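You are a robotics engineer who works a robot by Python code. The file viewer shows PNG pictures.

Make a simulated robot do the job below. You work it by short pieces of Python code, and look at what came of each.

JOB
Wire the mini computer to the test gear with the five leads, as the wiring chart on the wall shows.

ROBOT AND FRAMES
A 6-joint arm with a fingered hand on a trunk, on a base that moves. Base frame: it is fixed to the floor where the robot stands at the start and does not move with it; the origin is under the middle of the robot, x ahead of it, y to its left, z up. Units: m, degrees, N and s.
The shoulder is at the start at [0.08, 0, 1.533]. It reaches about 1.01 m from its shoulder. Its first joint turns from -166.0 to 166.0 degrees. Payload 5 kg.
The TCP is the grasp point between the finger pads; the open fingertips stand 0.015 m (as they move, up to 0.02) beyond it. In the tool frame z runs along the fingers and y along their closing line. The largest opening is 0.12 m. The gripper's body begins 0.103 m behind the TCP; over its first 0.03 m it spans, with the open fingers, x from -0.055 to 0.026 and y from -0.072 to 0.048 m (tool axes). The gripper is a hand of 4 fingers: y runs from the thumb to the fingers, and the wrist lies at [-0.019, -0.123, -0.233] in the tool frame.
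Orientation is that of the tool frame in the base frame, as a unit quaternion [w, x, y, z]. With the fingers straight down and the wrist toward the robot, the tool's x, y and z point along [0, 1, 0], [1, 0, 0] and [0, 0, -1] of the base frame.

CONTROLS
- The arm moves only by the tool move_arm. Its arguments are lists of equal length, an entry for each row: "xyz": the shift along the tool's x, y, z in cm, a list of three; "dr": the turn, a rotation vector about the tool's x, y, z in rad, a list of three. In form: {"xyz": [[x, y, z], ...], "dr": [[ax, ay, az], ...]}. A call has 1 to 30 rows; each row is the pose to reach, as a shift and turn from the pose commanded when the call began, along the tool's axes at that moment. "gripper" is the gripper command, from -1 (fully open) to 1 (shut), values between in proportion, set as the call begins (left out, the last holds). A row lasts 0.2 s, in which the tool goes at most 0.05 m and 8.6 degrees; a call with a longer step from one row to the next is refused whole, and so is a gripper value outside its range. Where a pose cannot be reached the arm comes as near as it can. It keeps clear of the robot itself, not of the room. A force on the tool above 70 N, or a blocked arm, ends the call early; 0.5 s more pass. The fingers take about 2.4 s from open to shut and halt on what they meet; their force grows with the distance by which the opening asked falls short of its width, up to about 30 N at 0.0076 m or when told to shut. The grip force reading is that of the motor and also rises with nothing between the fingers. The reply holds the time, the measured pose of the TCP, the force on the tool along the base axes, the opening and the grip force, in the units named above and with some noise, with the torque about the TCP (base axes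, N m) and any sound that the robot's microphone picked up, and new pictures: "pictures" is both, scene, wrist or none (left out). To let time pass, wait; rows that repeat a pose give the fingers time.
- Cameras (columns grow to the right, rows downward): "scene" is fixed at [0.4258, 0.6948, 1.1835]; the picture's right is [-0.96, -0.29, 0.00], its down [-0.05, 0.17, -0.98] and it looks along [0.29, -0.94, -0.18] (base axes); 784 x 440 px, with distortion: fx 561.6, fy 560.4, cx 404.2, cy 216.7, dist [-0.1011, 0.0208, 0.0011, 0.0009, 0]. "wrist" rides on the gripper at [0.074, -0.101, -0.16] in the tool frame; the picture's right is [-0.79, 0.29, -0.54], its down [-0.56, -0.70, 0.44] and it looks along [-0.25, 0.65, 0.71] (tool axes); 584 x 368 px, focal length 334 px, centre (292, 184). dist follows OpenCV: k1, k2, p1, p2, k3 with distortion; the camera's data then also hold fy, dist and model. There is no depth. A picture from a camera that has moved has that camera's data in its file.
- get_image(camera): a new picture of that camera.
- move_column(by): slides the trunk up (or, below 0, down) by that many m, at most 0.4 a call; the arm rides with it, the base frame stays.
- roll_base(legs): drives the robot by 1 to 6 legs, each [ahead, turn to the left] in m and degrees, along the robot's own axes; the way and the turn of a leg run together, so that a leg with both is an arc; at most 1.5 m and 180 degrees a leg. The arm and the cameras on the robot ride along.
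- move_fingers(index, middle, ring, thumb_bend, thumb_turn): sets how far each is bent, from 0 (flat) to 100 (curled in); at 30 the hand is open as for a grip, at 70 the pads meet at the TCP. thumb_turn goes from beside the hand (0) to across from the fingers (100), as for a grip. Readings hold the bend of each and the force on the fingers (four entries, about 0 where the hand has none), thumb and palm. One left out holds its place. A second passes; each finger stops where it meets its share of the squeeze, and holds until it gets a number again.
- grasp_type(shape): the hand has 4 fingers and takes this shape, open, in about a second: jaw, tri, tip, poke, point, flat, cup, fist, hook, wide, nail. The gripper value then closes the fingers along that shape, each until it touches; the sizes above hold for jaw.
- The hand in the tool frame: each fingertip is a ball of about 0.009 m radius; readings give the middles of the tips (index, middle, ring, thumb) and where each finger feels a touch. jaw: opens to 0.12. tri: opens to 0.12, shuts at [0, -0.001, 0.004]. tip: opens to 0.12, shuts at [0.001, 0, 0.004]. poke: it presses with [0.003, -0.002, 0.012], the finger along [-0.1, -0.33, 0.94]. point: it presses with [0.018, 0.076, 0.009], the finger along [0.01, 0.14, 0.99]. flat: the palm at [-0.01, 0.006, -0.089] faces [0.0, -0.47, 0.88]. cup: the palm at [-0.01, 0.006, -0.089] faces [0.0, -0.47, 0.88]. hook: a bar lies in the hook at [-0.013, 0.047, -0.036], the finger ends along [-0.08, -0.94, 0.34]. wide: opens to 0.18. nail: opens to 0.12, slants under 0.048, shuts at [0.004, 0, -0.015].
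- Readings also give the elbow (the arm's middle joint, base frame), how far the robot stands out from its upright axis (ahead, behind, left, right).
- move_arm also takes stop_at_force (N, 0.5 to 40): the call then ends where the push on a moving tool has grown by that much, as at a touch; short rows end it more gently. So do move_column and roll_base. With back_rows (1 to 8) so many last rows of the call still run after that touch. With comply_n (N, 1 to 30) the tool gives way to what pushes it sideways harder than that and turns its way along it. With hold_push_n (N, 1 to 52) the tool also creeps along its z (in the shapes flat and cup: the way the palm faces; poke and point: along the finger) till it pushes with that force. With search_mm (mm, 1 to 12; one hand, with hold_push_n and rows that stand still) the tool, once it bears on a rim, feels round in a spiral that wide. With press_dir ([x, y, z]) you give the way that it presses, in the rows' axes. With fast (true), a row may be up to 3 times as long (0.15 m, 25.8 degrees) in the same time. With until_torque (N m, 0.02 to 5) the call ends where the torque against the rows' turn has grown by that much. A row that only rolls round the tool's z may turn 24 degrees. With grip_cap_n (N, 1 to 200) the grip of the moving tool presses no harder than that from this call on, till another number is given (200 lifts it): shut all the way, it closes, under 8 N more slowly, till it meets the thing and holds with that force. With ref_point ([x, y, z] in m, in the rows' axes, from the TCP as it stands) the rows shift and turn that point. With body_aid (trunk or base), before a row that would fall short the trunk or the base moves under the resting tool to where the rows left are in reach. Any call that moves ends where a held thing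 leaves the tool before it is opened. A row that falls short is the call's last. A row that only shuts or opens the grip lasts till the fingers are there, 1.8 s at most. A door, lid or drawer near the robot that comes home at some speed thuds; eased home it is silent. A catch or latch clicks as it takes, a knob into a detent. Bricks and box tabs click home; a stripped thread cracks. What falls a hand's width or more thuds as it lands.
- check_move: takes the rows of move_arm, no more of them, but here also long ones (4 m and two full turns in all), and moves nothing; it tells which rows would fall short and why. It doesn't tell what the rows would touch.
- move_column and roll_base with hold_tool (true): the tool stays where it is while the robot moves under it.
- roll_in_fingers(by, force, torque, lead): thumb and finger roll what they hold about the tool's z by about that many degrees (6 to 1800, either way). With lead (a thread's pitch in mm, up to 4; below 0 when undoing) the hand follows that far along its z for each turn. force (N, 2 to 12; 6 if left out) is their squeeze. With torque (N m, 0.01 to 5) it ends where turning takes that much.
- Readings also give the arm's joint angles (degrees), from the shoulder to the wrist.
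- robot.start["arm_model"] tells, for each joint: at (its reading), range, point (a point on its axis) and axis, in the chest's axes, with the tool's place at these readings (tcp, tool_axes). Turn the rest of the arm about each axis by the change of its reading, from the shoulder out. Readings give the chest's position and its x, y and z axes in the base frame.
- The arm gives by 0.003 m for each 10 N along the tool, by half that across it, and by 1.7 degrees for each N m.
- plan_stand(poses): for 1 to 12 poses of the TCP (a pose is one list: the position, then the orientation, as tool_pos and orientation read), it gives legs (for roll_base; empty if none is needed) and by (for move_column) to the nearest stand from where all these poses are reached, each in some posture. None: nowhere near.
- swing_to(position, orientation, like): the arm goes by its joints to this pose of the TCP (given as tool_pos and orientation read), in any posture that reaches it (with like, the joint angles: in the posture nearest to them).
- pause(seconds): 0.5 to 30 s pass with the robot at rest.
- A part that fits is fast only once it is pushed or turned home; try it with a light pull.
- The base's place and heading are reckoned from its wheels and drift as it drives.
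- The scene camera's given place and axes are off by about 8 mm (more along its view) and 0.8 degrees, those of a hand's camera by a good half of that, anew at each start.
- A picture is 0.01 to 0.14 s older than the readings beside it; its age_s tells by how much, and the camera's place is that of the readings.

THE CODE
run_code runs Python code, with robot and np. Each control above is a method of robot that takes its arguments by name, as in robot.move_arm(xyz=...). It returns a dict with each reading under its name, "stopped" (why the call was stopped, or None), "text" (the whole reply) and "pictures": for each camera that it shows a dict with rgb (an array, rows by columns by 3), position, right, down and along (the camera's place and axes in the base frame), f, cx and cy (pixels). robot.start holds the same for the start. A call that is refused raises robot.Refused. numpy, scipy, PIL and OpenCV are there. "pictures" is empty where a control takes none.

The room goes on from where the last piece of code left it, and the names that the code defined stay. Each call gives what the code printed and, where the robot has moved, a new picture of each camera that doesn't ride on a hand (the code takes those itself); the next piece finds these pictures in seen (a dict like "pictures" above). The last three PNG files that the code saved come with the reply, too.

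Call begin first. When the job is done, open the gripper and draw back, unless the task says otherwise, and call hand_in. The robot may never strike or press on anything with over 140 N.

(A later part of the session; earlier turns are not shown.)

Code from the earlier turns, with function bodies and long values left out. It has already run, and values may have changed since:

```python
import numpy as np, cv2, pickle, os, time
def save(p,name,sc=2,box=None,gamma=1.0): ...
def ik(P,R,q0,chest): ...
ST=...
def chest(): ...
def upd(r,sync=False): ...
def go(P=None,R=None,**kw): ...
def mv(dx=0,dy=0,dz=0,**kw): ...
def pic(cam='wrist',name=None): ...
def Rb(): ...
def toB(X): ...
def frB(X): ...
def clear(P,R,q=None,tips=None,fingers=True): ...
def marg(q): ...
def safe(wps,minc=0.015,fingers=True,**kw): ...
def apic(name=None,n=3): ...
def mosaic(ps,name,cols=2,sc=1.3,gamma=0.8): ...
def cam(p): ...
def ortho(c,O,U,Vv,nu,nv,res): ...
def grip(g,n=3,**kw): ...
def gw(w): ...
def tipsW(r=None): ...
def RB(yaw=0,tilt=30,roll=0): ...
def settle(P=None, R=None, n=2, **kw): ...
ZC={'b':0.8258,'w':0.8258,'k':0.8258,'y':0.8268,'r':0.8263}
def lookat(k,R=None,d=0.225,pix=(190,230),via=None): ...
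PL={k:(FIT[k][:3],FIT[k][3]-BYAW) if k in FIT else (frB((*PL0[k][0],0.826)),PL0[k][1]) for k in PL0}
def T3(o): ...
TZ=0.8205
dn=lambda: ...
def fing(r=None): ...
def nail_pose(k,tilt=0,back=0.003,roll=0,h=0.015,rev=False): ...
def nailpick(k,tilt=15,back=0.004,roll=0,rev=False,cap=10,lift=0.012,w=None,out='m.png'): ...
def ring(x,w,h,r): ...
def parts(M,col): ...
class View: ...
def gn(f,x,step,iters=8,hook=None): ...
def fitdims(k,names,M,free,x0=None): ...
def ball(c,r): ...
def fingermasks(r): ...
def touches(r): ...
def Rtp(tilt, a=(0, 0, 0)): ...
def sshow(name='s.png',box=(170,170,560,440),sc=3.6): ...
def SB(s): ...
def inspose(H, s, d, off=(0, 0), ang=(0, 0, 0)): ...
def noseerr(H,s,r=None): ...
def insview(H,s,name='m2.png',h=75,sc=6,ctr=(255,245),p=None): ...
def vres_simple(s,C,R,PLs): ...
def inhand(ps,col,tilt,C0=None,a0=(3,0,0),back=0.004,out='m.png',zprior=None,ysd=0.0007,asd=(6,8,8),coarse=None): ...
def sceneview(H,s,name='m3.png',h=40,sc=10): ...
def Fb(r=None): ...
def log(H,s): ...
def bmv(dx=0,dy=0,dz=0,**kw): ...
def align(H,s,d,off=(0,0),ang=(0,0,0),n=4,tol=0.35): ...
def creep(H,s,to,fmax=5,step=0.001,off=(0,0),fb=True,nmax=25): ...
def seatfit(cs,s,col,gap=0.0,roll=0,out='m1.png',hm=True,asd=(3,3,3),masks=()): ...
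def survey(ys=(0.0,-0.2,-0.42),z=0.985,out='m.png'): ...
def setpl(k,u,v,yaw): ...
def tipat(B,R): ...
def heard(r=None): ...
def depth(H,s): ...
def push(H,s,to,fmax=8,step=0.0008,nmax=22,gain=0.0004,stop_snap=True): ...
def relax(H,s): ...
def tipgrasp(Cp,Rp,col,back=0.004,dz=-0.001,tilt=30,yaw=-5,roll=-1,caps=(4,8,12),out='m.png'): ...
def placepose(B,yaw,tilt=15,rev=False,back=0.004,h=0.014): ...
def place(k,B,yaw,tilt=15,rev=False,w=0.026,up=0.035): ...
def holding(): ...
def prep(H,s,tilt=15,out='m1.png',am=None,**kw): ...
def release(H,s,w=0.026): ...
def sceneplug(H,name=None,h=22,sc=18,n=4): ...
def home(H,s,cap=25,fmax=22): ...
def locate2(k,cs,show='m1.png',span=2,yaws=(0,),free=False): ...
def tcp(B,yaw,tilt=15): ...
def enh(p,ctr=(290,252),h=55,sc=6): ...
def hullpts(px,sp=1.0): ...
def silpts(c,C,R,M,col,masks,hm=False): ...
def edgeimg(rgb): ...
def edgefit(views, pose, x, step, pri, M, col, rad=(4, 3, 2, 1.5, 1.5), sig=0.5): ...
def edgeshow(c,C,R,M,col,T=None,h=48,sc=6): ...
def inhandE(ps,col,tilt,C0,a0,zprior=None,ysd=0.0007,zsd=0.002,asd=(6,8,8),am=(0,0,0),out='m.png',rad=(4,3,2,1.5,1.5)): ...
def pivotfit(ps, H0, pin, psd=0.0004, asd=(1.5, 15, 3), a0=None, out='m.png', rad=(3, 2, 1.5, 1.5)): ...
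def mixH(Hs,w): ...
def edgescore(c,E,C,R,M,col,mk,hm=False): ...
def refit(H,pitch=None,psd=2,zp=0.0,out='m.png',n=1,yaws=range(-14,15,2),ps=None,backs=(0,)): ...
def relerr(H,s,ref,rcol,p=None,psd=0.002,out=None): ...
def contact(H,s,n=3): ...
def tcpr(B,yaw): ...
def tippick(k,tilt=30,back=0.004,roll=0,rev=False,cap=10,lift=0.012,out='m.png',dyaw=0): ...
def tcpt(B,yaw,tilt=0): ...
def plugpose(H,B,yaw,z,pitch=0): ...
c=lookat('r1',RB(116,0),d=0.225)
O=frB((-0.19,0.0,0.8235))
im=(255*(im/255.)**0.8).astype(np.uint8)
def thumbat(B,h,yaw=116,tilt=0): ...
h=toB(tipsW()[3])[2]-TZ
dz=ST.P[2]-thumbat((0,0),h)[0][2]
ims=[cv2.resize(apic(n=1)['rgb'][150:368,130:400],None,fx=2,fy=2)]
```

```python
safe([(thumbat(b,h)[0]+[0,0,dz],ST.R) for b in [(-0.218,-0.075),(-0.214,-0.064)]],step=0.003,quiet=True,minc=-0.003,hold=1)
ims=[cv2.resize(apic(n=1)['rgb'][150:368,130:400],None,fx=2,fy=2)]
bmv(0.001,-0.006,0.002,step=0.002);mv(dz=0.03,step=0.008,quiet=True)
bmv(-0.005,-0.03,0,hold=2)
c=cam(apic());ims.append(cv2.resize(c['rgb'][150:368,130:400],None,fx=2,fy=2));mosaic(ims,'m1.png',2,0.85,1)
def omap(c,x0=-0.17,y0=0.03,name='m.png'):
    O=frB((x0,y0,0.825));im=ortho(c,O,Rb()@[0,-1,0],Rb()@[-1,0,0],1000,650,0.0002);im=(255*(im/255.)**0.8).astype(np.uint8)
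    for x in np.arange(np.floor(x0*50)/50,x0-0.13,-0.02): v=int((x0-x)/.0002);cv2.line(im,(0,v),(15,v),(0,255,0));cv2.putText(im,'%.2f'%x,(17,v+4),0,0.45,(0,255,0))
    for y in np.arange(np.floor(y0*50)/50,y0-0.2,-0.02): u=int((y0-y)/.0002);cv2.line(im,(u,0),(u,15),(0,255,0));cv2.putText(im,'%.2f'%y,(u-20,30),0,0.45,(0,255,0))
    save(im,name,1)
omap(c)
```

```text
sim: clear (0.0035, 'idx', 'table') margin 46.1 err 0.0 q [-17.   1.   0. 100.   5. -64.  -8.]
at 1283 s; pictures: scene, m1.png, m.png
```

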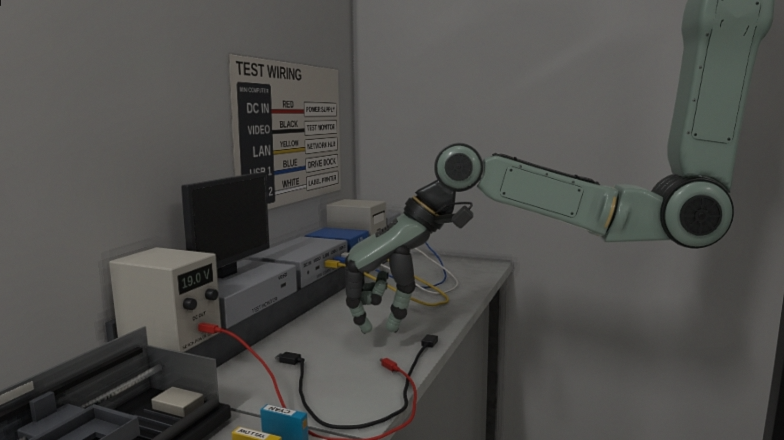

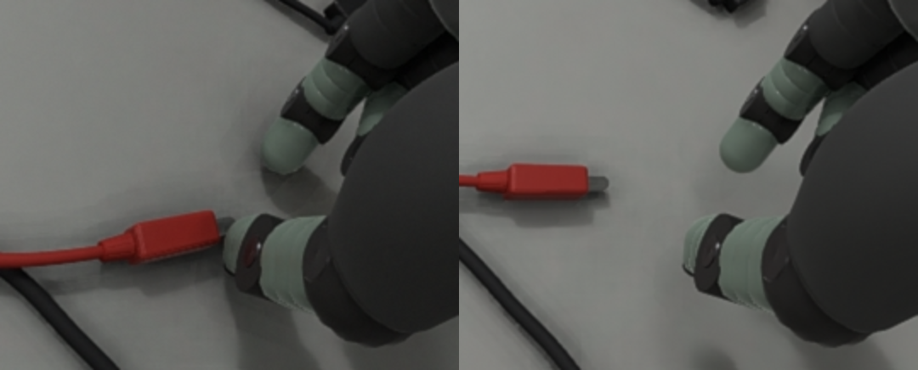

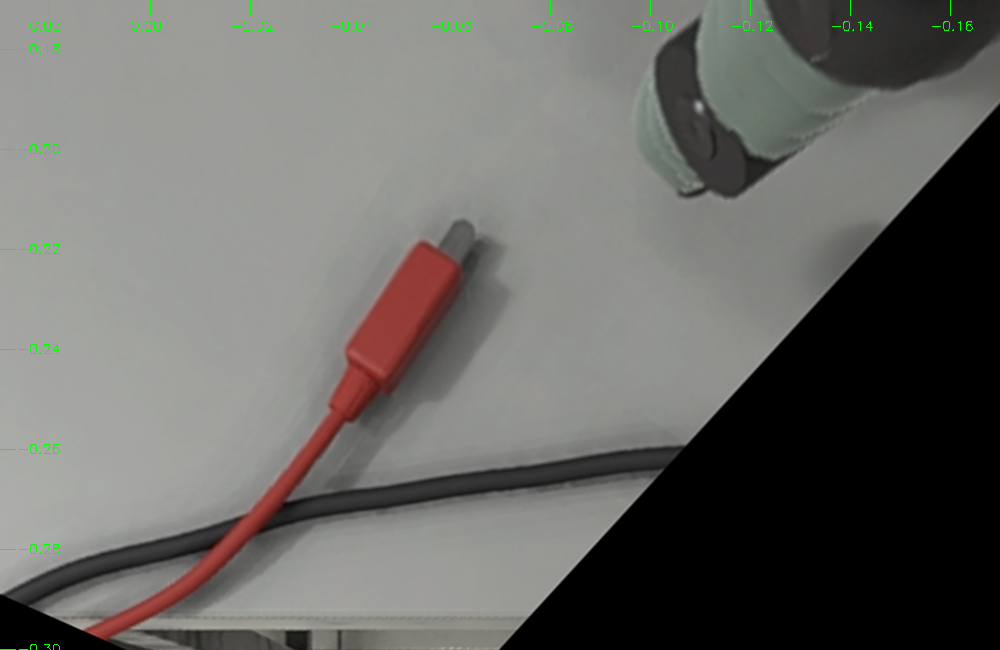

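```python
PL['r1']=(frB((-0.2335,-0.051,ZC['r'])),-33);locate2('r1',[c],yaws=(-3,0,3),span=2,show='m1.png')
c0,C0_=chest()
for dzt in(0,-0.08,-0.15,-0.22):
  for tilt in(15,20):
    out=[]
    for P,R in[nail_pose('r1',tilt,0.003,0,0.008),nail_pose('r1',tilt,0.003,0,0.05),tcp((-0.15,-0.13,0.88),-20,tilt),tcp((-0.02,-0.2246,0.895),-3,tilt)]:
        q,e=ik(P,R,[-30,20,0,80,-35,-100,140],(c0+[0,0,dzt],C0_));out.append((round(e,4),round(marg(q))))
        if len(out)==1: q1=q
    print(dzt,tilt,out,q1.round(0))
```

```text
r1 [-0.2343 -0.0511  0.8264] -34.4 [] res 4.04
0 15 [(np.float64(0.0021), 0), (np.float64(0.0344), 0), (np.float64(0.0), 4), (np.float64(0.0), 25)] [ -37.   27.    0.   57.  -25. -115.  164.]
0 20 [(np.float64(0.0), 1), (np.float64(0.0289), 0), (np.float64(0.0), 6), (np.float64(0.0), 28)] [ -39.   26.    0.   57.  -28. -114.  167.]
-0.08 15 [(np.float64(0.0598), 0), (np.float64(0.0827), 0), (np.float64(0.0267), 0), (np.float64(0.0), 15)] [ -38.   20.    0.   76.  -31. -115.  157.]
-0.08 20 [(np.float64(0.0533), 0), (np.float64(0.0755), 0), (np.float64(0.0164), 0), (np.float64(0.0), 18)] [ -39.   19.    0.   76.  -34. -115.  160.]
-0.15 15 [(np.float64(0.0961), 0), (np.float64(0.1142), 0), (np.float64(0.056), 0), (np.float64(0.0), 7)] [ -39.   13.    0.   95.  -36. -115.  149.]
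-0.15 20 [(np.float64(0.0884), 0), (np.float64(0.1058), 0), (np.float64(0.0445), 0), (np.float64(0.0), 10)] [ -40.   14.    0.   94.  -40. -115.  151.]
-0.22 15 [(np.float64(0.1253), 0), (np.float64(0.1405), 0), (np.float64(0.0801), 0), (np.float64(0.0), 0)] [ -40.   11.    0.  107.  -43. -115.  141.]
-0.22 20 [(np.float64(0.1163), 0), (np.float64(0.1306), 0), (np.float64(0.0677), 0), (np.float64(0.0), 3)] [ -41.   11.    0.  106.  -47. -115.  142.]
at 1283 s; pictures: m1.png
```

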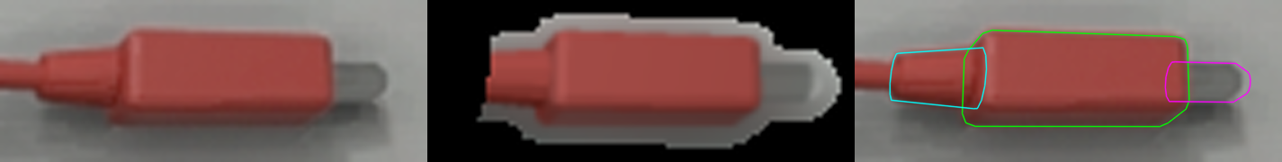

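```python
safe([(ST.P+[0,0,0.06],ST.R)],quiet=True)
upd(robot.grasp_type(shape='nail'));grip(gw(0.021),8,grip_cap_n=200);fing()
PL['r1']=(frB((-0.2339,-0.0511,ZC['r'])),-33.8)
nailpick('r1',0,-0.002,rev=True,cap=8)
```

```text
sim: clear (0.0655, 'idx', 'table') margin 32.3 err 0.0 q [-12.   1.   0. 115.   8. -80. -12.]
  tips [0.0037, 0.0194, -0.0152] [0.003, -0.0211, -0.0169] ff [0.0, 0.0, 0.0, 0.0, 0.0, 0.1] w 0.0212 [] 
sim: clear (0.0252, 'idx', 'table') margin 35.6 err 0.0 q [-11.   2.   0.  99.  26. -74. -45.]
  tips [0.0037, 0.0194, -0.0152] [0.003, -0.0211, -0.0169] ff [3.2, 0.0, 0.0, 0.1, 0.0, 0.0] w 0.0216 ['touch: [[0.0085, 0.0137, -0.0058], -, -, -]'] 
  z [0.8285 0.8302]
  tips [0.0049, 0.0108, -0.0153] [0.0032, -0.0154, -0.0167] ff [6.8, 0.0, 0.1, 0.0, 4.0, 0.0] w 0.0077 ['touch: [[0.0059, 0.0073, -0.0105], -, -, [0.0035, -0.0074, -0.0177]]'] 
  z [0.8285 0.8299]
  tips [0.0049, 0.0108, -0.0153] [0.0032, -0.0154, -0.0167] ff [3.5, 0.0, 0.1, 0.1, 3.5, 0.1] w 0.0076 ['touch: [[0.0053, 0.004, -0.0148], -, -, [0.0029, -0.0066, -0.0171]]'] 
  tips [0.0049, 0.0108, -0.0153] [0.003, -0.0143, -0.0169] ff [7.0, 0.1, 0.0, 0.1, 6.9, 0.0] w 0.0059 ['touch: [[0.0042, 0.0037, -0.0127], -, -, [0.0034, -0.0068, -0.0151]]']
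at 1299 s; pictures: scene, m.png
```

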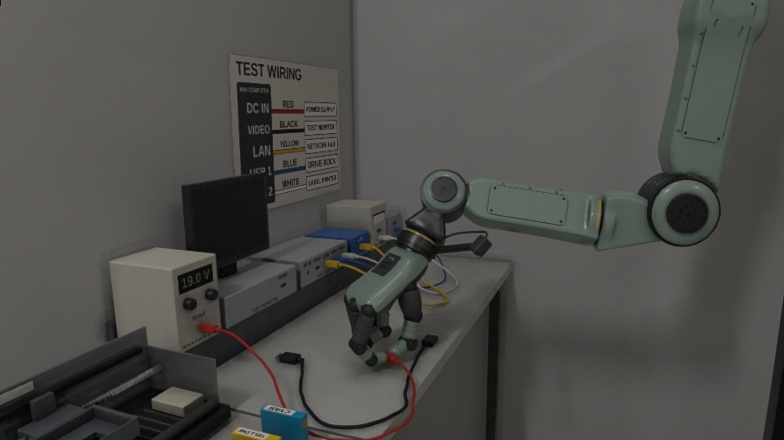

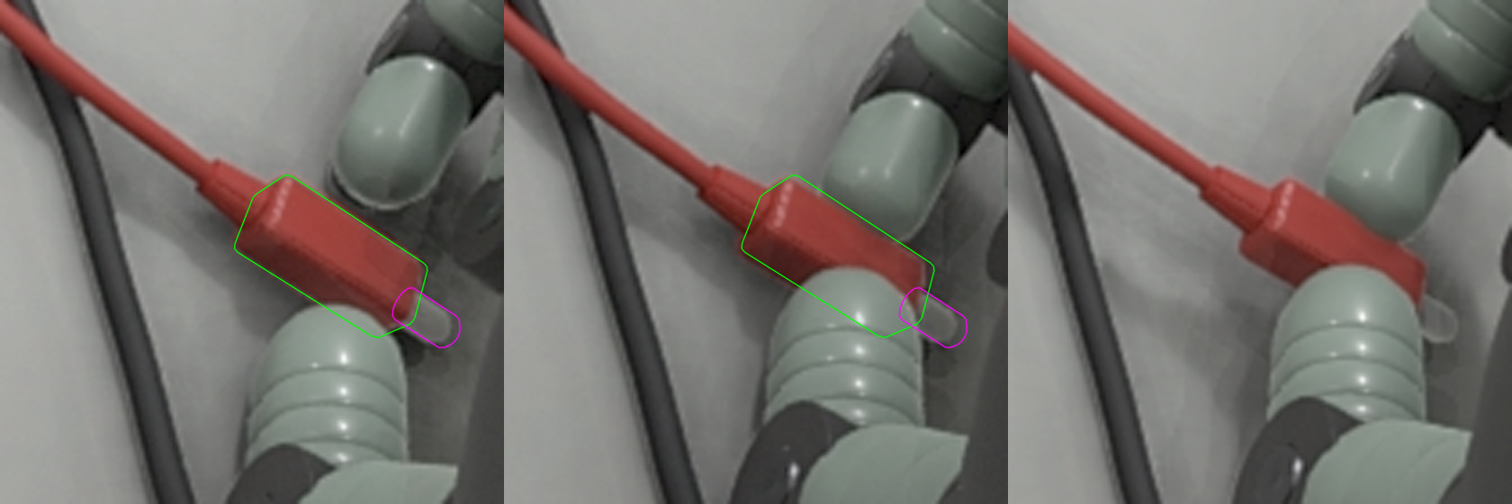

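```python
safe([tcpr((-0.225,-0.058,0.88),-33),tcpr((-0.19,-0.09,0.925),-30),tcpr((-0.15,-0.13,0.93),-22)],step=0.012,dstep=5,quiet=True,minc=0.008);fing()
s1=pic('scene')
safe([tcpr((-0.105,-0.165,0.91),-12),tcpr((-0.085,-0.17,0.865),-8)],step=0.012,dstep=5,quiet=True,minc=0.008);fing()
s2=pic('scene')
mosaic([cv2.resize(s['rgb'][260:440,190:480],None,fx=2.6,fy=2.6,interpolation=cv2.INTER_CUBIC) for s in(s1,s2)],'m.png',2,0.8,1);save(apic()['rgb'],'m1.png',1.5)
```

```text
sim: clear (0.0508, 'idx', 'table') margin 22.4 err 0.0 q [  2.  17.   0.  92.  34. -93. -62.]
  tips [0.0049, 0.0108, -0.0153] [0.003, -0.0143, -0.0169] ff [6.9, 0.1, 0.0, 0.0, 7.1, 0.0] w 0.0059 ['touch: [[0.0037, 0.0047, -0.0138], -, -, [0.0036, -0.0073, -0.0153]]'] 
sim: clear (0.0266, 'knR', 'monb') margin 21.7 err 0.0 q [  6.  32.   0.  57.  37. -87. -88.]
  tips [0.0049, 0.0108, -0.0153] [0.003, -0.0143, -0.0169] ff [6.9, 0.0, 0.0, 0.0, 7.0, 0.1] w 0.0059 ['touch: [[0.004, 0.004, -0.0149], -, -, [0.0033, -0.0064, -0.0148]]']
at 1305 s; pictures: scene, m.png, m1.png
```

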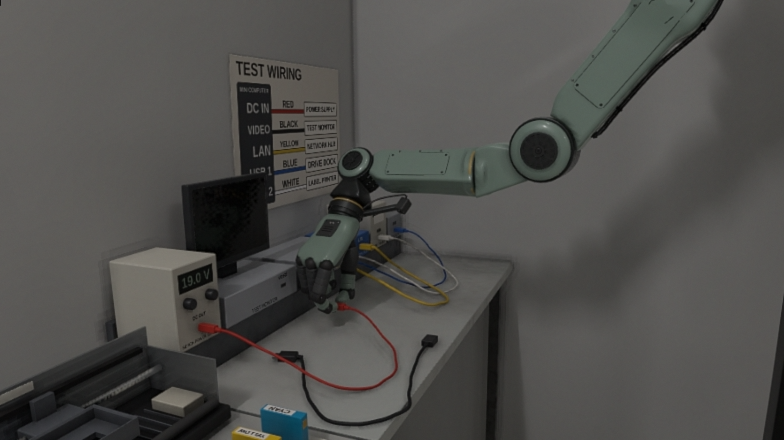

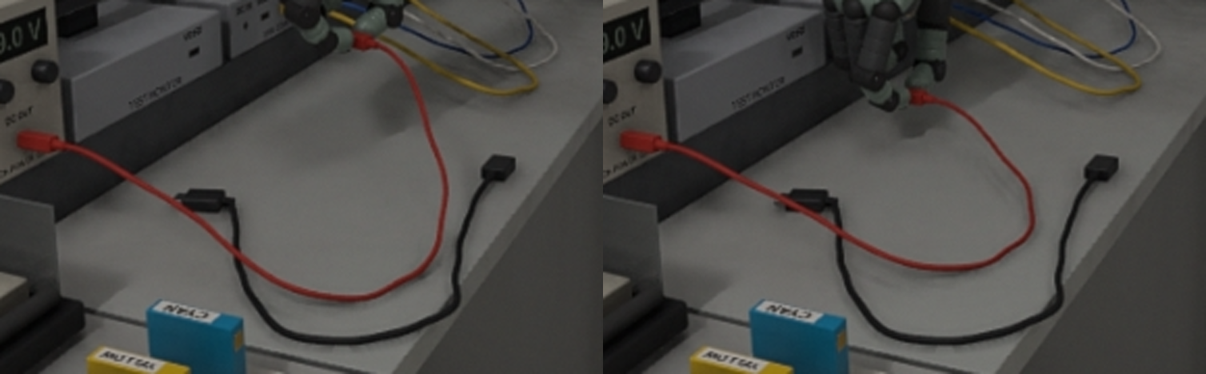

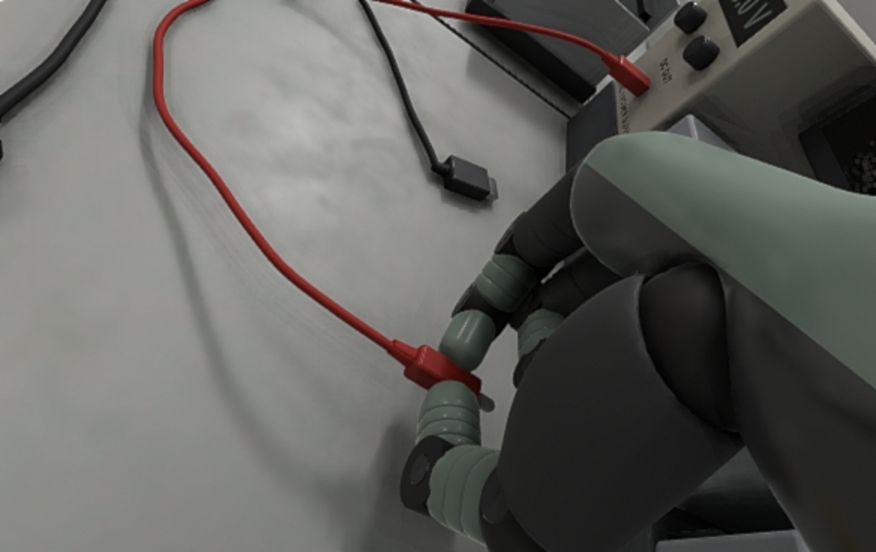

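```python
place('r1',(-0.085,-0.168),-6,0,rev=True,w=0.021,up=0.035)
safe([tcp((-0.12,-0.16,0.91),160,0),tcp((-0.14,-0.15,0.94),90,8),tcp((-0.13,-0.17,0.92),10,18)],quiet=True,minc=0.008)
P,R=nail_pose('r1',18,0.005,0,0.014)
safe([(P+Rb()@[-0.025,-0.015,0.05],R)],quiet=True,minc=0.008,hold=2)
c=cam(apic());omap(c,-0.03,-0.06,'m2.png');locate2('r1',[c],yaws=(-16,-8,0,8),span=3,show='m1.png')
```

```text
sim: clear (0.0253, 'idx', 'table') margin 28.6 err 0.0 q [  6.  32.   0.  55.  37. -86. -90.]
  tips [0.0049, 0.0108, -0.0153] [0.003, -0.0143, -0.0169] ff [6.9, 0.0, 0.1, 0.1, 6.9, 0.0] w 0.0059 ['touch: [[0.0029, 0.0042, -0.0125], -, -, [0.0038, -0.007, -0.0151]]'] 
down at [0.8282 0.8295] [0.0, 1.0, 2.1]
sim: clear (0.0434, 'knR', 'monb') margin 18.8 err 0.0 q [-22.  12.   0.  94. -40. -96. 101.]
sim: clear (0.0538, 'idx', 'table') margin 15.7 err 0.0 q [-21.  19.   0.  78. -41. -99. 119.]
r1 [-0.0883 -0.1676  0.8264] -28.0 [] res 3.11
at 1320 s; pictures: scene, m2.png, m1.png
```

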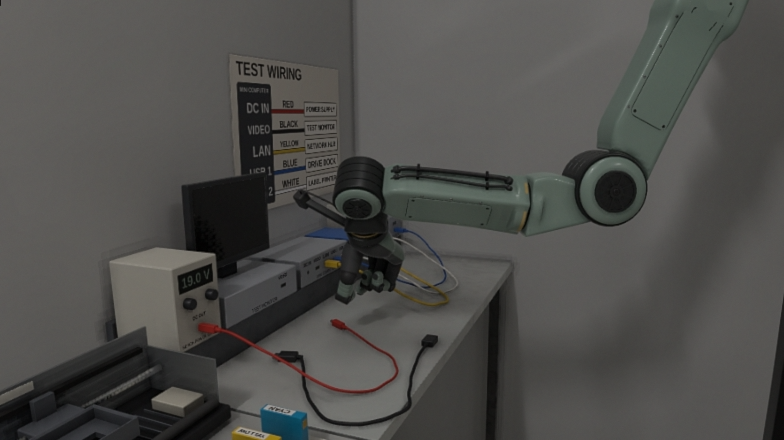

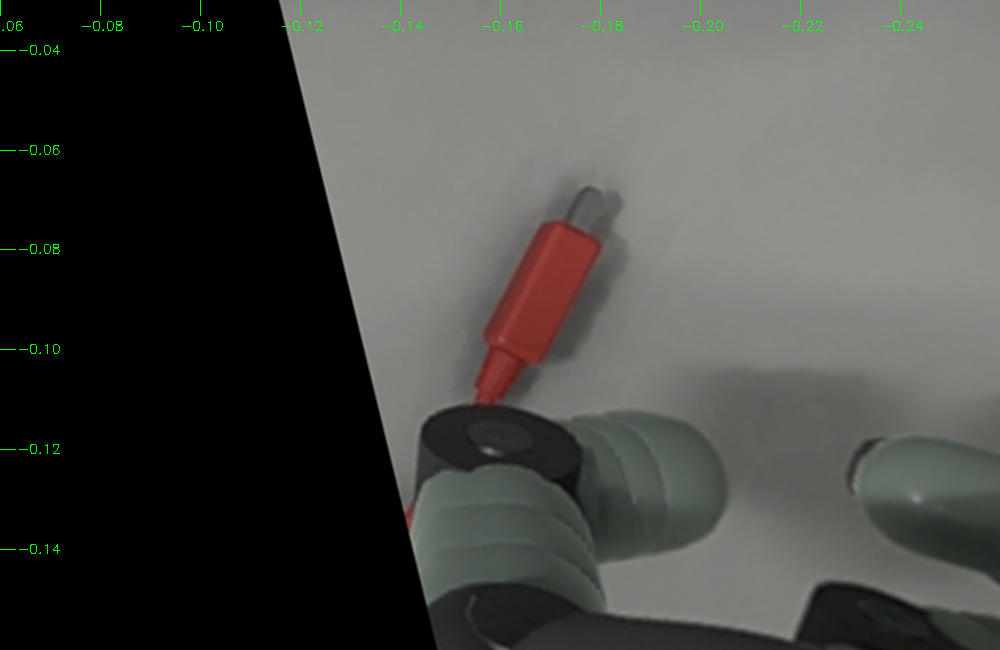

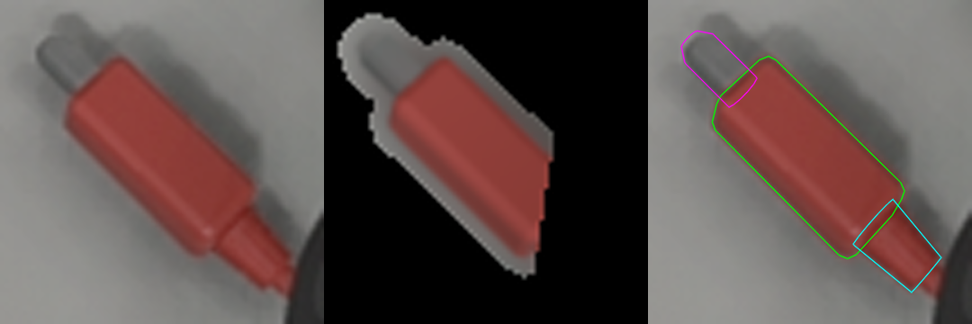

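```python
nailpick('r1',18,0.005,cap=10)
t=np.array(ST.last['fingertips']);mid=(t[0]+t[3])/2
H0=inhand([ST.pics['held']],'r',18,mid+Rtp(18)@[0.005,0.001,-0.0025],(3,0,0),asd=(5,3,4),am=(3,0,0),out='m1.png',coarse=True)
```

```text
sim: clear (0.0238, 'idx', 'table') margin 13.0 err 0.0 q [ -21.   35.    0.   46.  -36. -101.  146.]
  tips [0.0036, 0.0196, -0.0146] [0.0037, -0.0202, -0.0176] ff [0.3, 0.0, 0.0, 0.0, 3.7, 0.0] w 0.0213 ['touch: [[-0.002, 0.0134, -0.0073], -, -, [-0.0033, -0.018, -0.0065]]'] 
  z [0.8277 0.8303]
  tips [0.0058, 0.0108, -0.015] [0.0033, -0.015, -0.017] ff [5.2, 0.0, 0.1, 0.0, 6.0, 0.0] w 0.0063 ['touch: [[0.004, 0.0053, -0.0123], -, -, [0.0023, -0.0094, -0.0143]]'] 
  z [0.8281 0.829 ]
  tips [0.0052, 0.0113, -0.0141] [0.0031, -0.0156, -0.0168] ff [2.8, 0.1, 0.1, 0.0, 2.7, 0.0] w 0.0058 ['touch: [[0.0052, 0.0042, -0.0139], -, -, [0.0029, -0.0063, -0.0157]]'] 
  tips [0.0049, 0.01, -0.0141] [0.0038, -0.0146, -0.0177] ff [4.8, 0.0, 0.0, 0.1, 4.7, 0.1] w 0.005 ['touch: [[0.0057, 0.0043, -0.0141], -, -, [0.0027, -0.0066, -0.0163]]'] 
inhand C [  8.   -2.8 -10.5] ypr [4.6 2.5 4.6] sd [0.1 0.2 0.3 0.6 0.9 2.1] nose [30.8 -4.7 -4.2] pinch in plug [-5.   0.1  4.2] res 4.02
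at 1330 s; pictures: scene, m.png, m1.png
```

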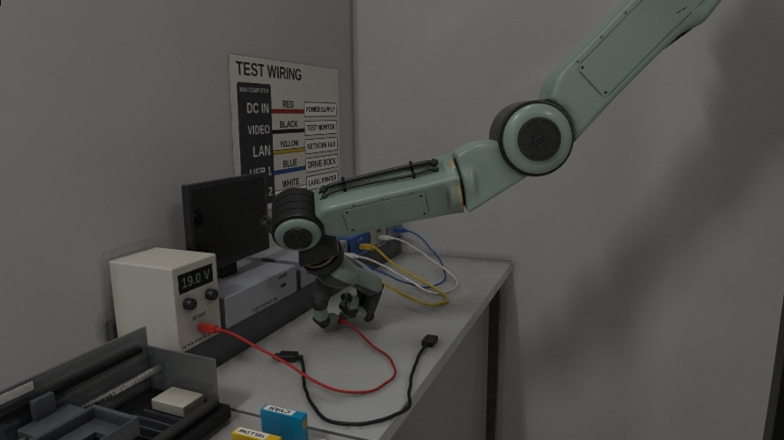

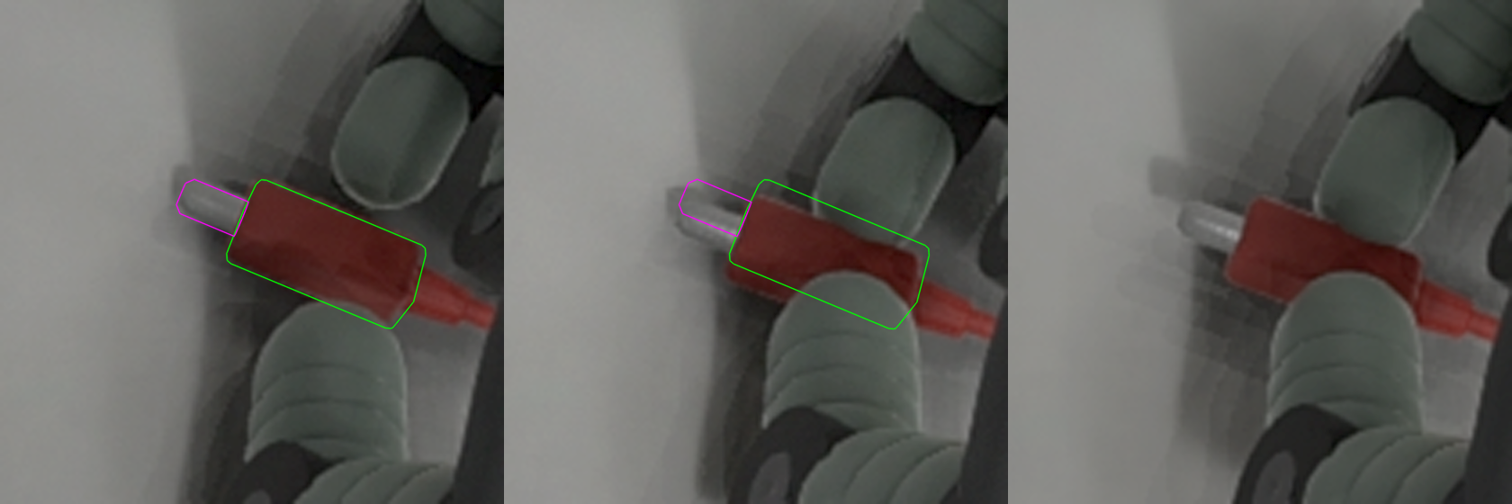

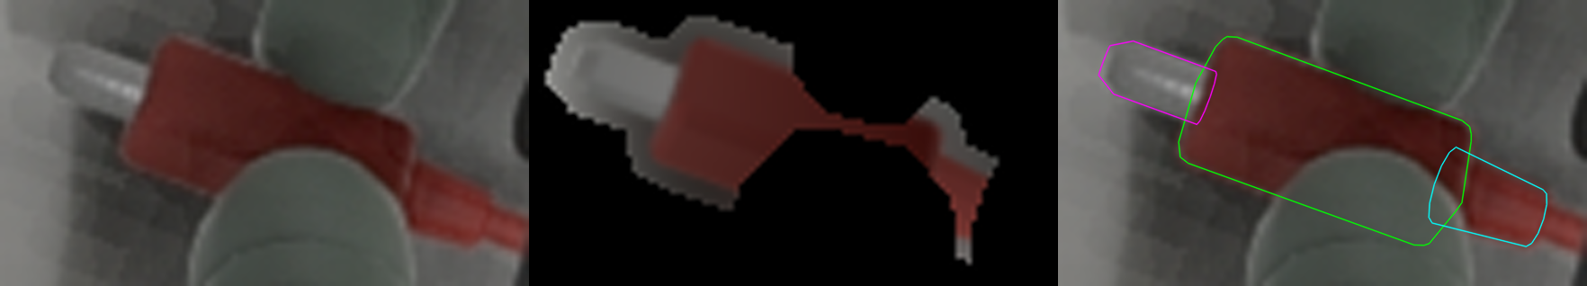

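```python
He=inhandE([ST.pics['held']],'r',18,H0['C'],H0['a'],zprior=0.003,zsd=0.0007,am=(4,0,0),asd=(5,2,3),out=None,rad=(2,1.5,1.5))
H=mixH([H0,He],[.5,.5]);H['a'][2]=0;H=mixH([H],[1])
P,R=inspose(H,'dc',-0.014);print('end clear',clear(*inspose(H,'dc',0.012)))
safe([(ST.P+Rb()@[0.003,-0.01,0.03],RB(-18,18)),(P+Rb()@[-0.012,0.01,-0.004],R),(P,R)],step=0.01,hold=3,minc=0.004,quiet=True,stop_at_force=5);fing()
p=apic('held')
Hf=inhand([p],'r',18,H['C'],H['a'],out='m1.png',zprior=0.003,am=H['a'],asd=(2,6,3));log(Hf,'dc')
Hg=inhandE([p],'r',18,Hf['C'],Hf['a'],zprior=0.003,zsd=0.0007,am=H['a'],asd=(2,6,3),out='m.png',rad=(2,1.5,1.5));log(Hg,'dc')
_=insview(Hf,'dc',p=p,ctr=(255,235))
```

```text
edge C [  7.6  -3.  -10.9] ypr [ 2.9  0.2 -0.9] sd [0.2 0.4 0.5 1.1 1.8 2.1] nose [30.1 -4.2 -3.7] pinch in plug [-4.7 -0.7  3.8] res 0.267
end clear (0.0056, 'thip', 'pc')
sim: clear (0.0257, 'idx', 'table') margin 14.2 err 0.0 q [-14.  27.   0.  67. -40. -93. 112.]
  tips [0.0049, 0.01, -0.0141] [0.0038, -0.0146, -0.0177] ff [4.7, 0.0, 0.0, 0.0, 4.6, 0.0] w 0.005 ['touch: [[0.0049, 0.0041, -0.014], -, -, [0.0033, -0.0074, -0.0154]]'] 
inhand C [ 7.7 -2.3 -9.9] ypr [2.9 2.5 5.2] sd [0.1 0.1 0.2 0.3 0.5 0.6] nose [30.4 -3.5 -3.6] pinch in plug [-4.8  0.5  4.8] res 4.61
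nose [-13.7  -2.7  -1.7] ang [-0.9  1.3  5.2] F [ 0.5  0.1 -0.2] ff 4.7 4.6 tips [  4.9  10.  -14.1   3.8 -14.6 -17.7]  
edge C [  7.8  -3.2 -11.1] ypr [ 3.6  3.9 -1.2] sd [0.3 0.4 0.6 1.6 2.5 2.1] nose [30.7 -4.7 -5.3] pinch in plug [-4.6 -0.9  3.8] res 0.258
nose [-13.8  -1.5  -0. ] ang [-0.3  2.6 -1.2] F [ 0.5  0.1 -0.2] ff 4.7 4.6 tips [  4.9  10.  -14.1   3.8 -14.6 -17.7]
at 1335 s; pictures: scene, m1.png, m.png, m2.png
```

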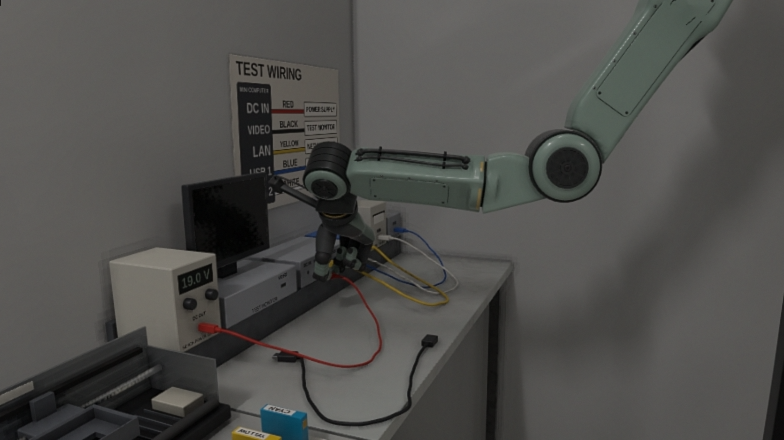

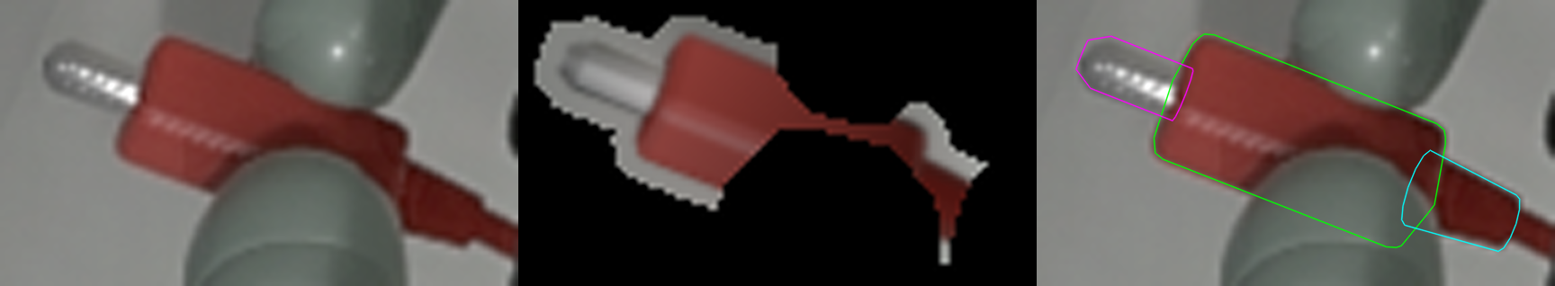

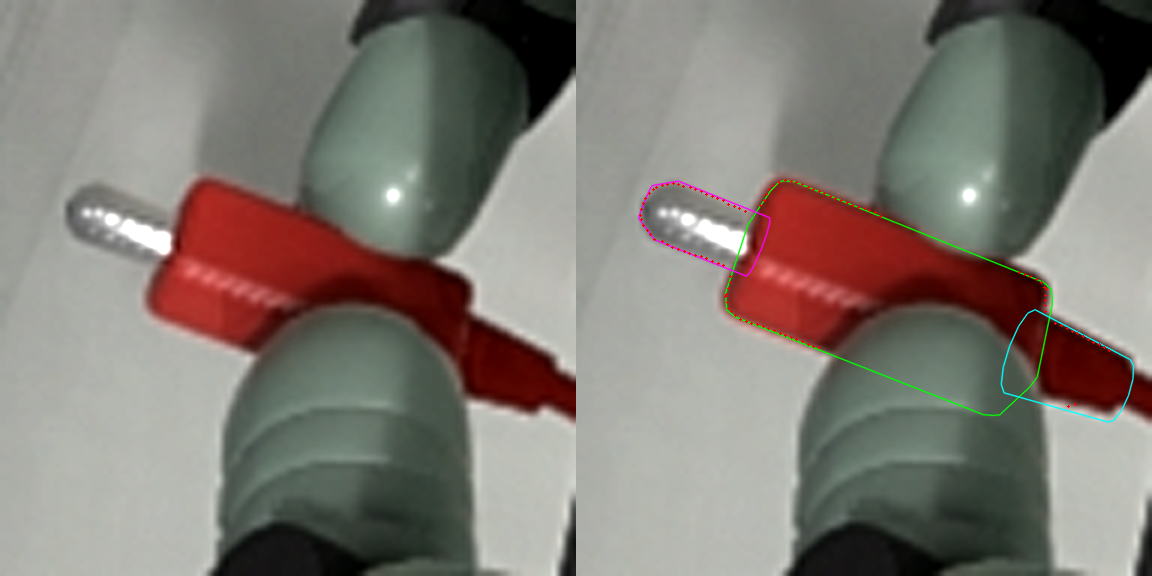

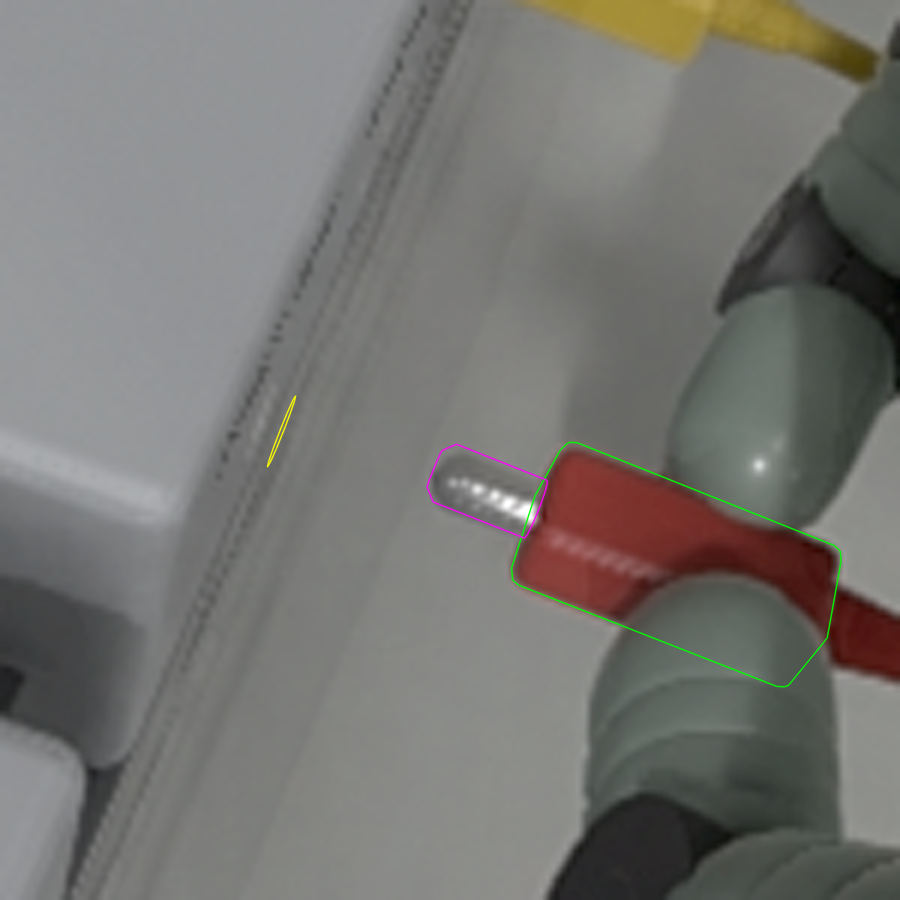

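```python
H=mixH([Hf,Hg],[.3,.7]);H['a'][2]=0;H=mixH([H],[1])
OFF=(0.0005,0.0008)
align(H,'dc',-0.003,off=OFF)
creep(H,'dc',0.006,fmax=1.8,off=OFF)
p0=apic('held')
push(H,'dc',0.010,fmax=4.5,step=0.0008,nmax=7)
contact(H,'dc',4)
p=apic('held');mosaic([enh(p0,(275,245),55,7),enh(p,(275,245),55,7)],'m.png',2,1,1);fing()
```

```text
nose [-2.7  0.8  0.8] ang [-0.   0.2  0.1] F [-0.4 -0.3 -0.8] ff 4.6 4.7 tips [  4.9  10.  -14.1   3.8 -14.6 -17.7]  
nose [-1.2  1.2  1.4] ang [0.  0.2 0.1] F [ 0.3 -0.1 -0.1] ff 4.6 4.7 tips [  4.9  10.  -14.1   3.8 -14.6 -17.7]  
nose [-1.2  0.3  0.8] ang [0.1 0.2 0.1] F [-0.   0.2 -0.1] ff 4.5 4.7 tips [  4.9  10.  -14.1   3.8 -14.6 -17.7]  
nose [0.7 0.5 1.5] ang [0.1 0.2 0.1] F [-0.1  0.2 -0.2] ff 4.7 4.7 tips [  4.9  10.  -14.1   3.8 -14.6 -17.7]  
nose [1.5 0.6 1.3] ang [0.1 0.1 0.1] F [ 0.2  0.1 -0.3] ff 4.6 4.7 tips [  4.9  10.  -14.1   3.8 -14.6 -17.7]  
nose [2.8 0.1 1.5] ang [0.  0.2 0.1] F [-0.8  0.  -0.6] ff 4.7 4.7 tips [  4.9  10.  -14.1   3.8 -14.6 -17.7]  
nose [3.3 1.2 1.3] ang [0.1 0.2 0.1] F [-1.6 -0.4  0. ] ff 4.8 4.6 tips [  4.9  10.  -14.1   3.8 -14.6 -17.7]  
nose [4.6 0.6 1.1] ang [0.1 0.2 0.1] F [-2.7  0.1  0.4] ff 8.6 8.5 tips [  4.9  10.  -14.1   3.8 -14.6 -17.7]  
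d 4.3 nose [4.6 0.6 1.1] ang [0.1 0.2 0.1] F [-1.9 -0.2  0.1] ff 9.0 9.1 tips [  4.9  10.  -14.1   3.8 -14.6 -17.7]  
d 5.1 nose [ 5.9 -0.   1.5] ang [0.  0.2 0. ] F [-4.4  0.2  0.2] ff 8.8 9.0 tips [  4.9  10.  -14.1   3.8 -14.6 -17.7]  
d 5.1 nose [ 5.9 -0.   1.5] ang [0.  0.2 0. ] F [-4.5  0.4  0.3] ff 8.8 9.0 tips [  4.9  10.  -14.1   3.8 -14.6 -17.7]  
d 5.7 nose [6.6 0.9 1.8] ang [0.1 0.2 0.1] F [-5.4 -0.2  0.3] ff 9.2 9.0 tips [  4.9  10.  -14.1   3.8 -14.6 -17.7]  
F [-5.2 -0.4  0.5] T at nose [ 0.006  0.022 -0.002] contact y,z mm [-0.4 -4.3]
  tips [0.0049, 0.01, -0.0141] [0.0038, -0.0146, -0.0177] ff [9.4, 0.0, 0.0, 0.0, 9.0, 0.1] w 0.0049 ['touch: [[0.0046, 0.0037, -0.0131], -, -, [0.0023, -0.007, -0.0137]]']
at 1351 s; pictures: scene, m.png
```

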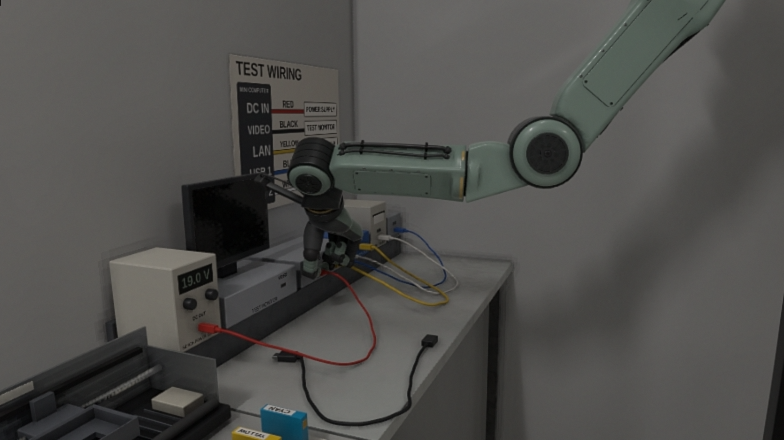

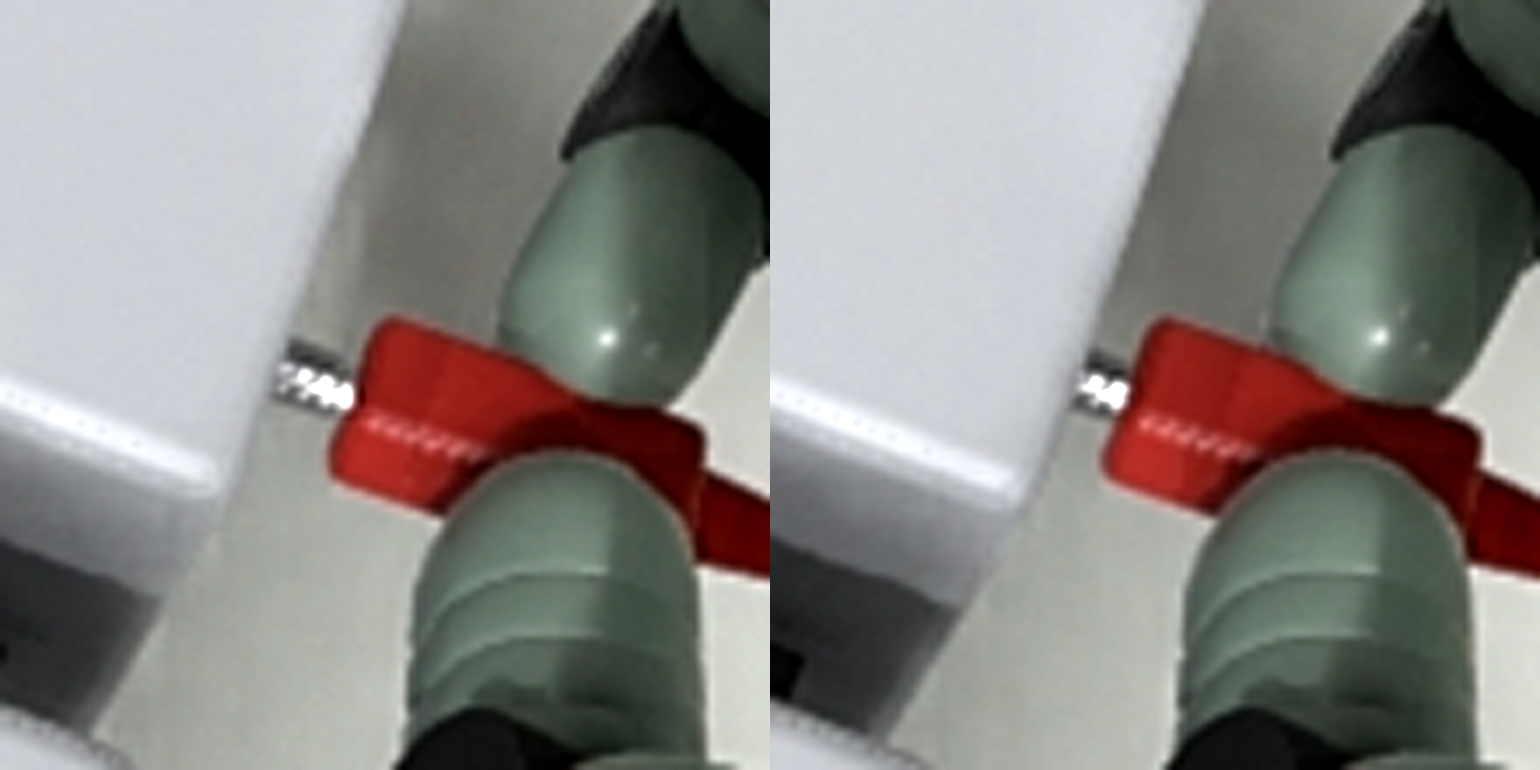

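```python
grip(1,3,grip_cap_n=15)
ok=push(H,'dc',0.018,fmax=9,step=0.0011)
grip(1,3,grip_cap_n=19)
if not ok: ok=push(H,'dc',0.018,fmax=18,step=0.001,nmax=14)
if ok: push(H,'dc',0.03,fmax=14,step=0.0011,nmax=5,stop_snap=False)
p=apic('held');mosaic([enh(p,(275,245),55,7)],'m.png',1,1,1);fing()
```

```text
d 6.8 nose [8.  0.4 2.7] ang [0.  0.3 0.1] F [-6.8  0.3  0.1] ff 13.5 13.5 tips [  4.9  10.  -14.1   3.5 -13.9 -17. ]  
d 7.4 nose [8.7 0.6 2.4] ang [0.1 0.3 0.1] F [-7.6  0.5  0.5] ff 13.4 13.5 tips [  4.9  10.  -14.1   3.5 -13.9 -17. ]  
d 8.0 nose [9.4 0.7 2.3] ang [0.  0.3 0.1] F [-8.4 -0.2  0.7] ff 13.2 13.1 tips [  4.9  10.  -14.1   3.5 -13.9 -17. ]  
d 7.9 nose [9.4 0.8 2.3] ang [0.1 0.2 0.1] F [-9.1 -0.4  0.3] ff 13.2 13.0 tips [  4.9  10.  -14.1   3.5 -13.9 -17. ]  
d 7.6 nose [9.6 0.7 2.1] ang [0.  0.2 0. ] F [-11.5  -0.    0.4] ff 18.9 19.2 tips [  7.6   9.7 -13.9   3.5 -13.9 -17. ]  
d 7.7 nose [10.1 -0.1  2. ] ang [-0.   0.2  0. ] F [-14.    0.2   0.8] ff 18.8 19.7 tips [  7.6   9.7 -13.9   3.5 -13.9 -17. ]  
d 9.8 nose [12.4  0.3  2. ] ang [-0.1  0.3  0. ] F [-15.6  -0.8   1.1] ff 19.2 19.0 tips [  7.6   9.7 -13.9   0.4 -13.2 -16.6]  
d 10.4 nose [12.6 -0.6  1.3] ang [-0.1  0.2  0. ] F [-13.3  -0.1   2. ] ff 18.6 19.5 tips [  7.6   9.7 -13.9   0.4 -13.2 -16.6]  
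d 10.2 nose [12.6 -0.5  1.2] ang [-0.   0.2  0. ] F [-13.9   0.6   0.8] ff 18.0 19.9 tips [  7.6   9.7 -13.9   1.2 -14.1 -16.8]  
d 10.1 nose [12.8 -0.5  1.1] ang [-0.1  0.1 -0. ] F [-15.8   0.1   1.1] ff 18.1 19.9 tips [  7.6   9.7 -13.9   1.2 -14.1 -16.8]  
d 11.2 nose [14.  -0.5  1.8] ang [-0.1  0.1 -0. ] F [-16.7  -0.5   0.7] ff 18.2 19.0 tips [  7.6   9.7 -13.9   2.5 -14.7 -17.4]  
d 12.0 nose [14.9  0.1  2. ] ang [-0.1  0.1  0. ] F [-16.8   0.   -0. ] ff 18.4 19.7 tips [  7.6   9.7 -13.9   2.5 -14.7 -17.4]  
d 12.4 nose [15.4  0.1  2.4] ang [-0.1  0.1  0. ] F [-17.7   0.2  -0.6] ff 18.8 19.5 tips [  7.6   9.7 -13.9   2.5 -14.7 -17.4]  
d 16.4 nose [18.6 -0.1  2.5] ang [-0.1  0.2  0. ] F [-13.1  -0.1  -1.1] ff 16.7 17.6 tips [  7.6   9.7 -13.9   0.3 -14.  -16.6]  
d 17.1 nose [19.2  0.   2.2] ang [-0.1  0.2 -0. ] F [-12.4  -0.5   0.5] ff 17.8 18.1 tips [  7.6   9.7 -13.9   0.3 -14.  -16.6]  
d 17.6 nose [20.1 -1.1  1.7] ang [-0.2  0.2  0. ] F [-14.6   0.2   0.4] ff 17.3 18.6 tips [  7.6   9.7 -13.9   0.3 -14.  -16.6]  
d 17.8 nose [20.5 -0.9  2. ] ang [-0.2  0.2  0. ] F [-15.8   0.4   1.1] ff 17.2 19.0 tips [  7.6   9.7 -13.9   0.3 -14.  -16.6]  
d 18.4 nose [21.2 -0.6  1.9] ang [-0.1  0.2  0. ] F [-16.6   0.    0.7] ff 18.0 18.2 tips [  7.6   9.7 -13.9   0.3 -14.  -16.6]  
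  tips [0.0076, 0.0097, -0.0139] [0.0003, -0.014, -0.0166] ff [18.0, 0.1, 0.0, 0.0, 18.2, 0.0] w 0.0034 ['touch: [[0.0031, 0.004, -0.0102], -, -, [-0.001, -0.0062, -0.0116]]']
at 1369 s; pictures: scene, m.png
```

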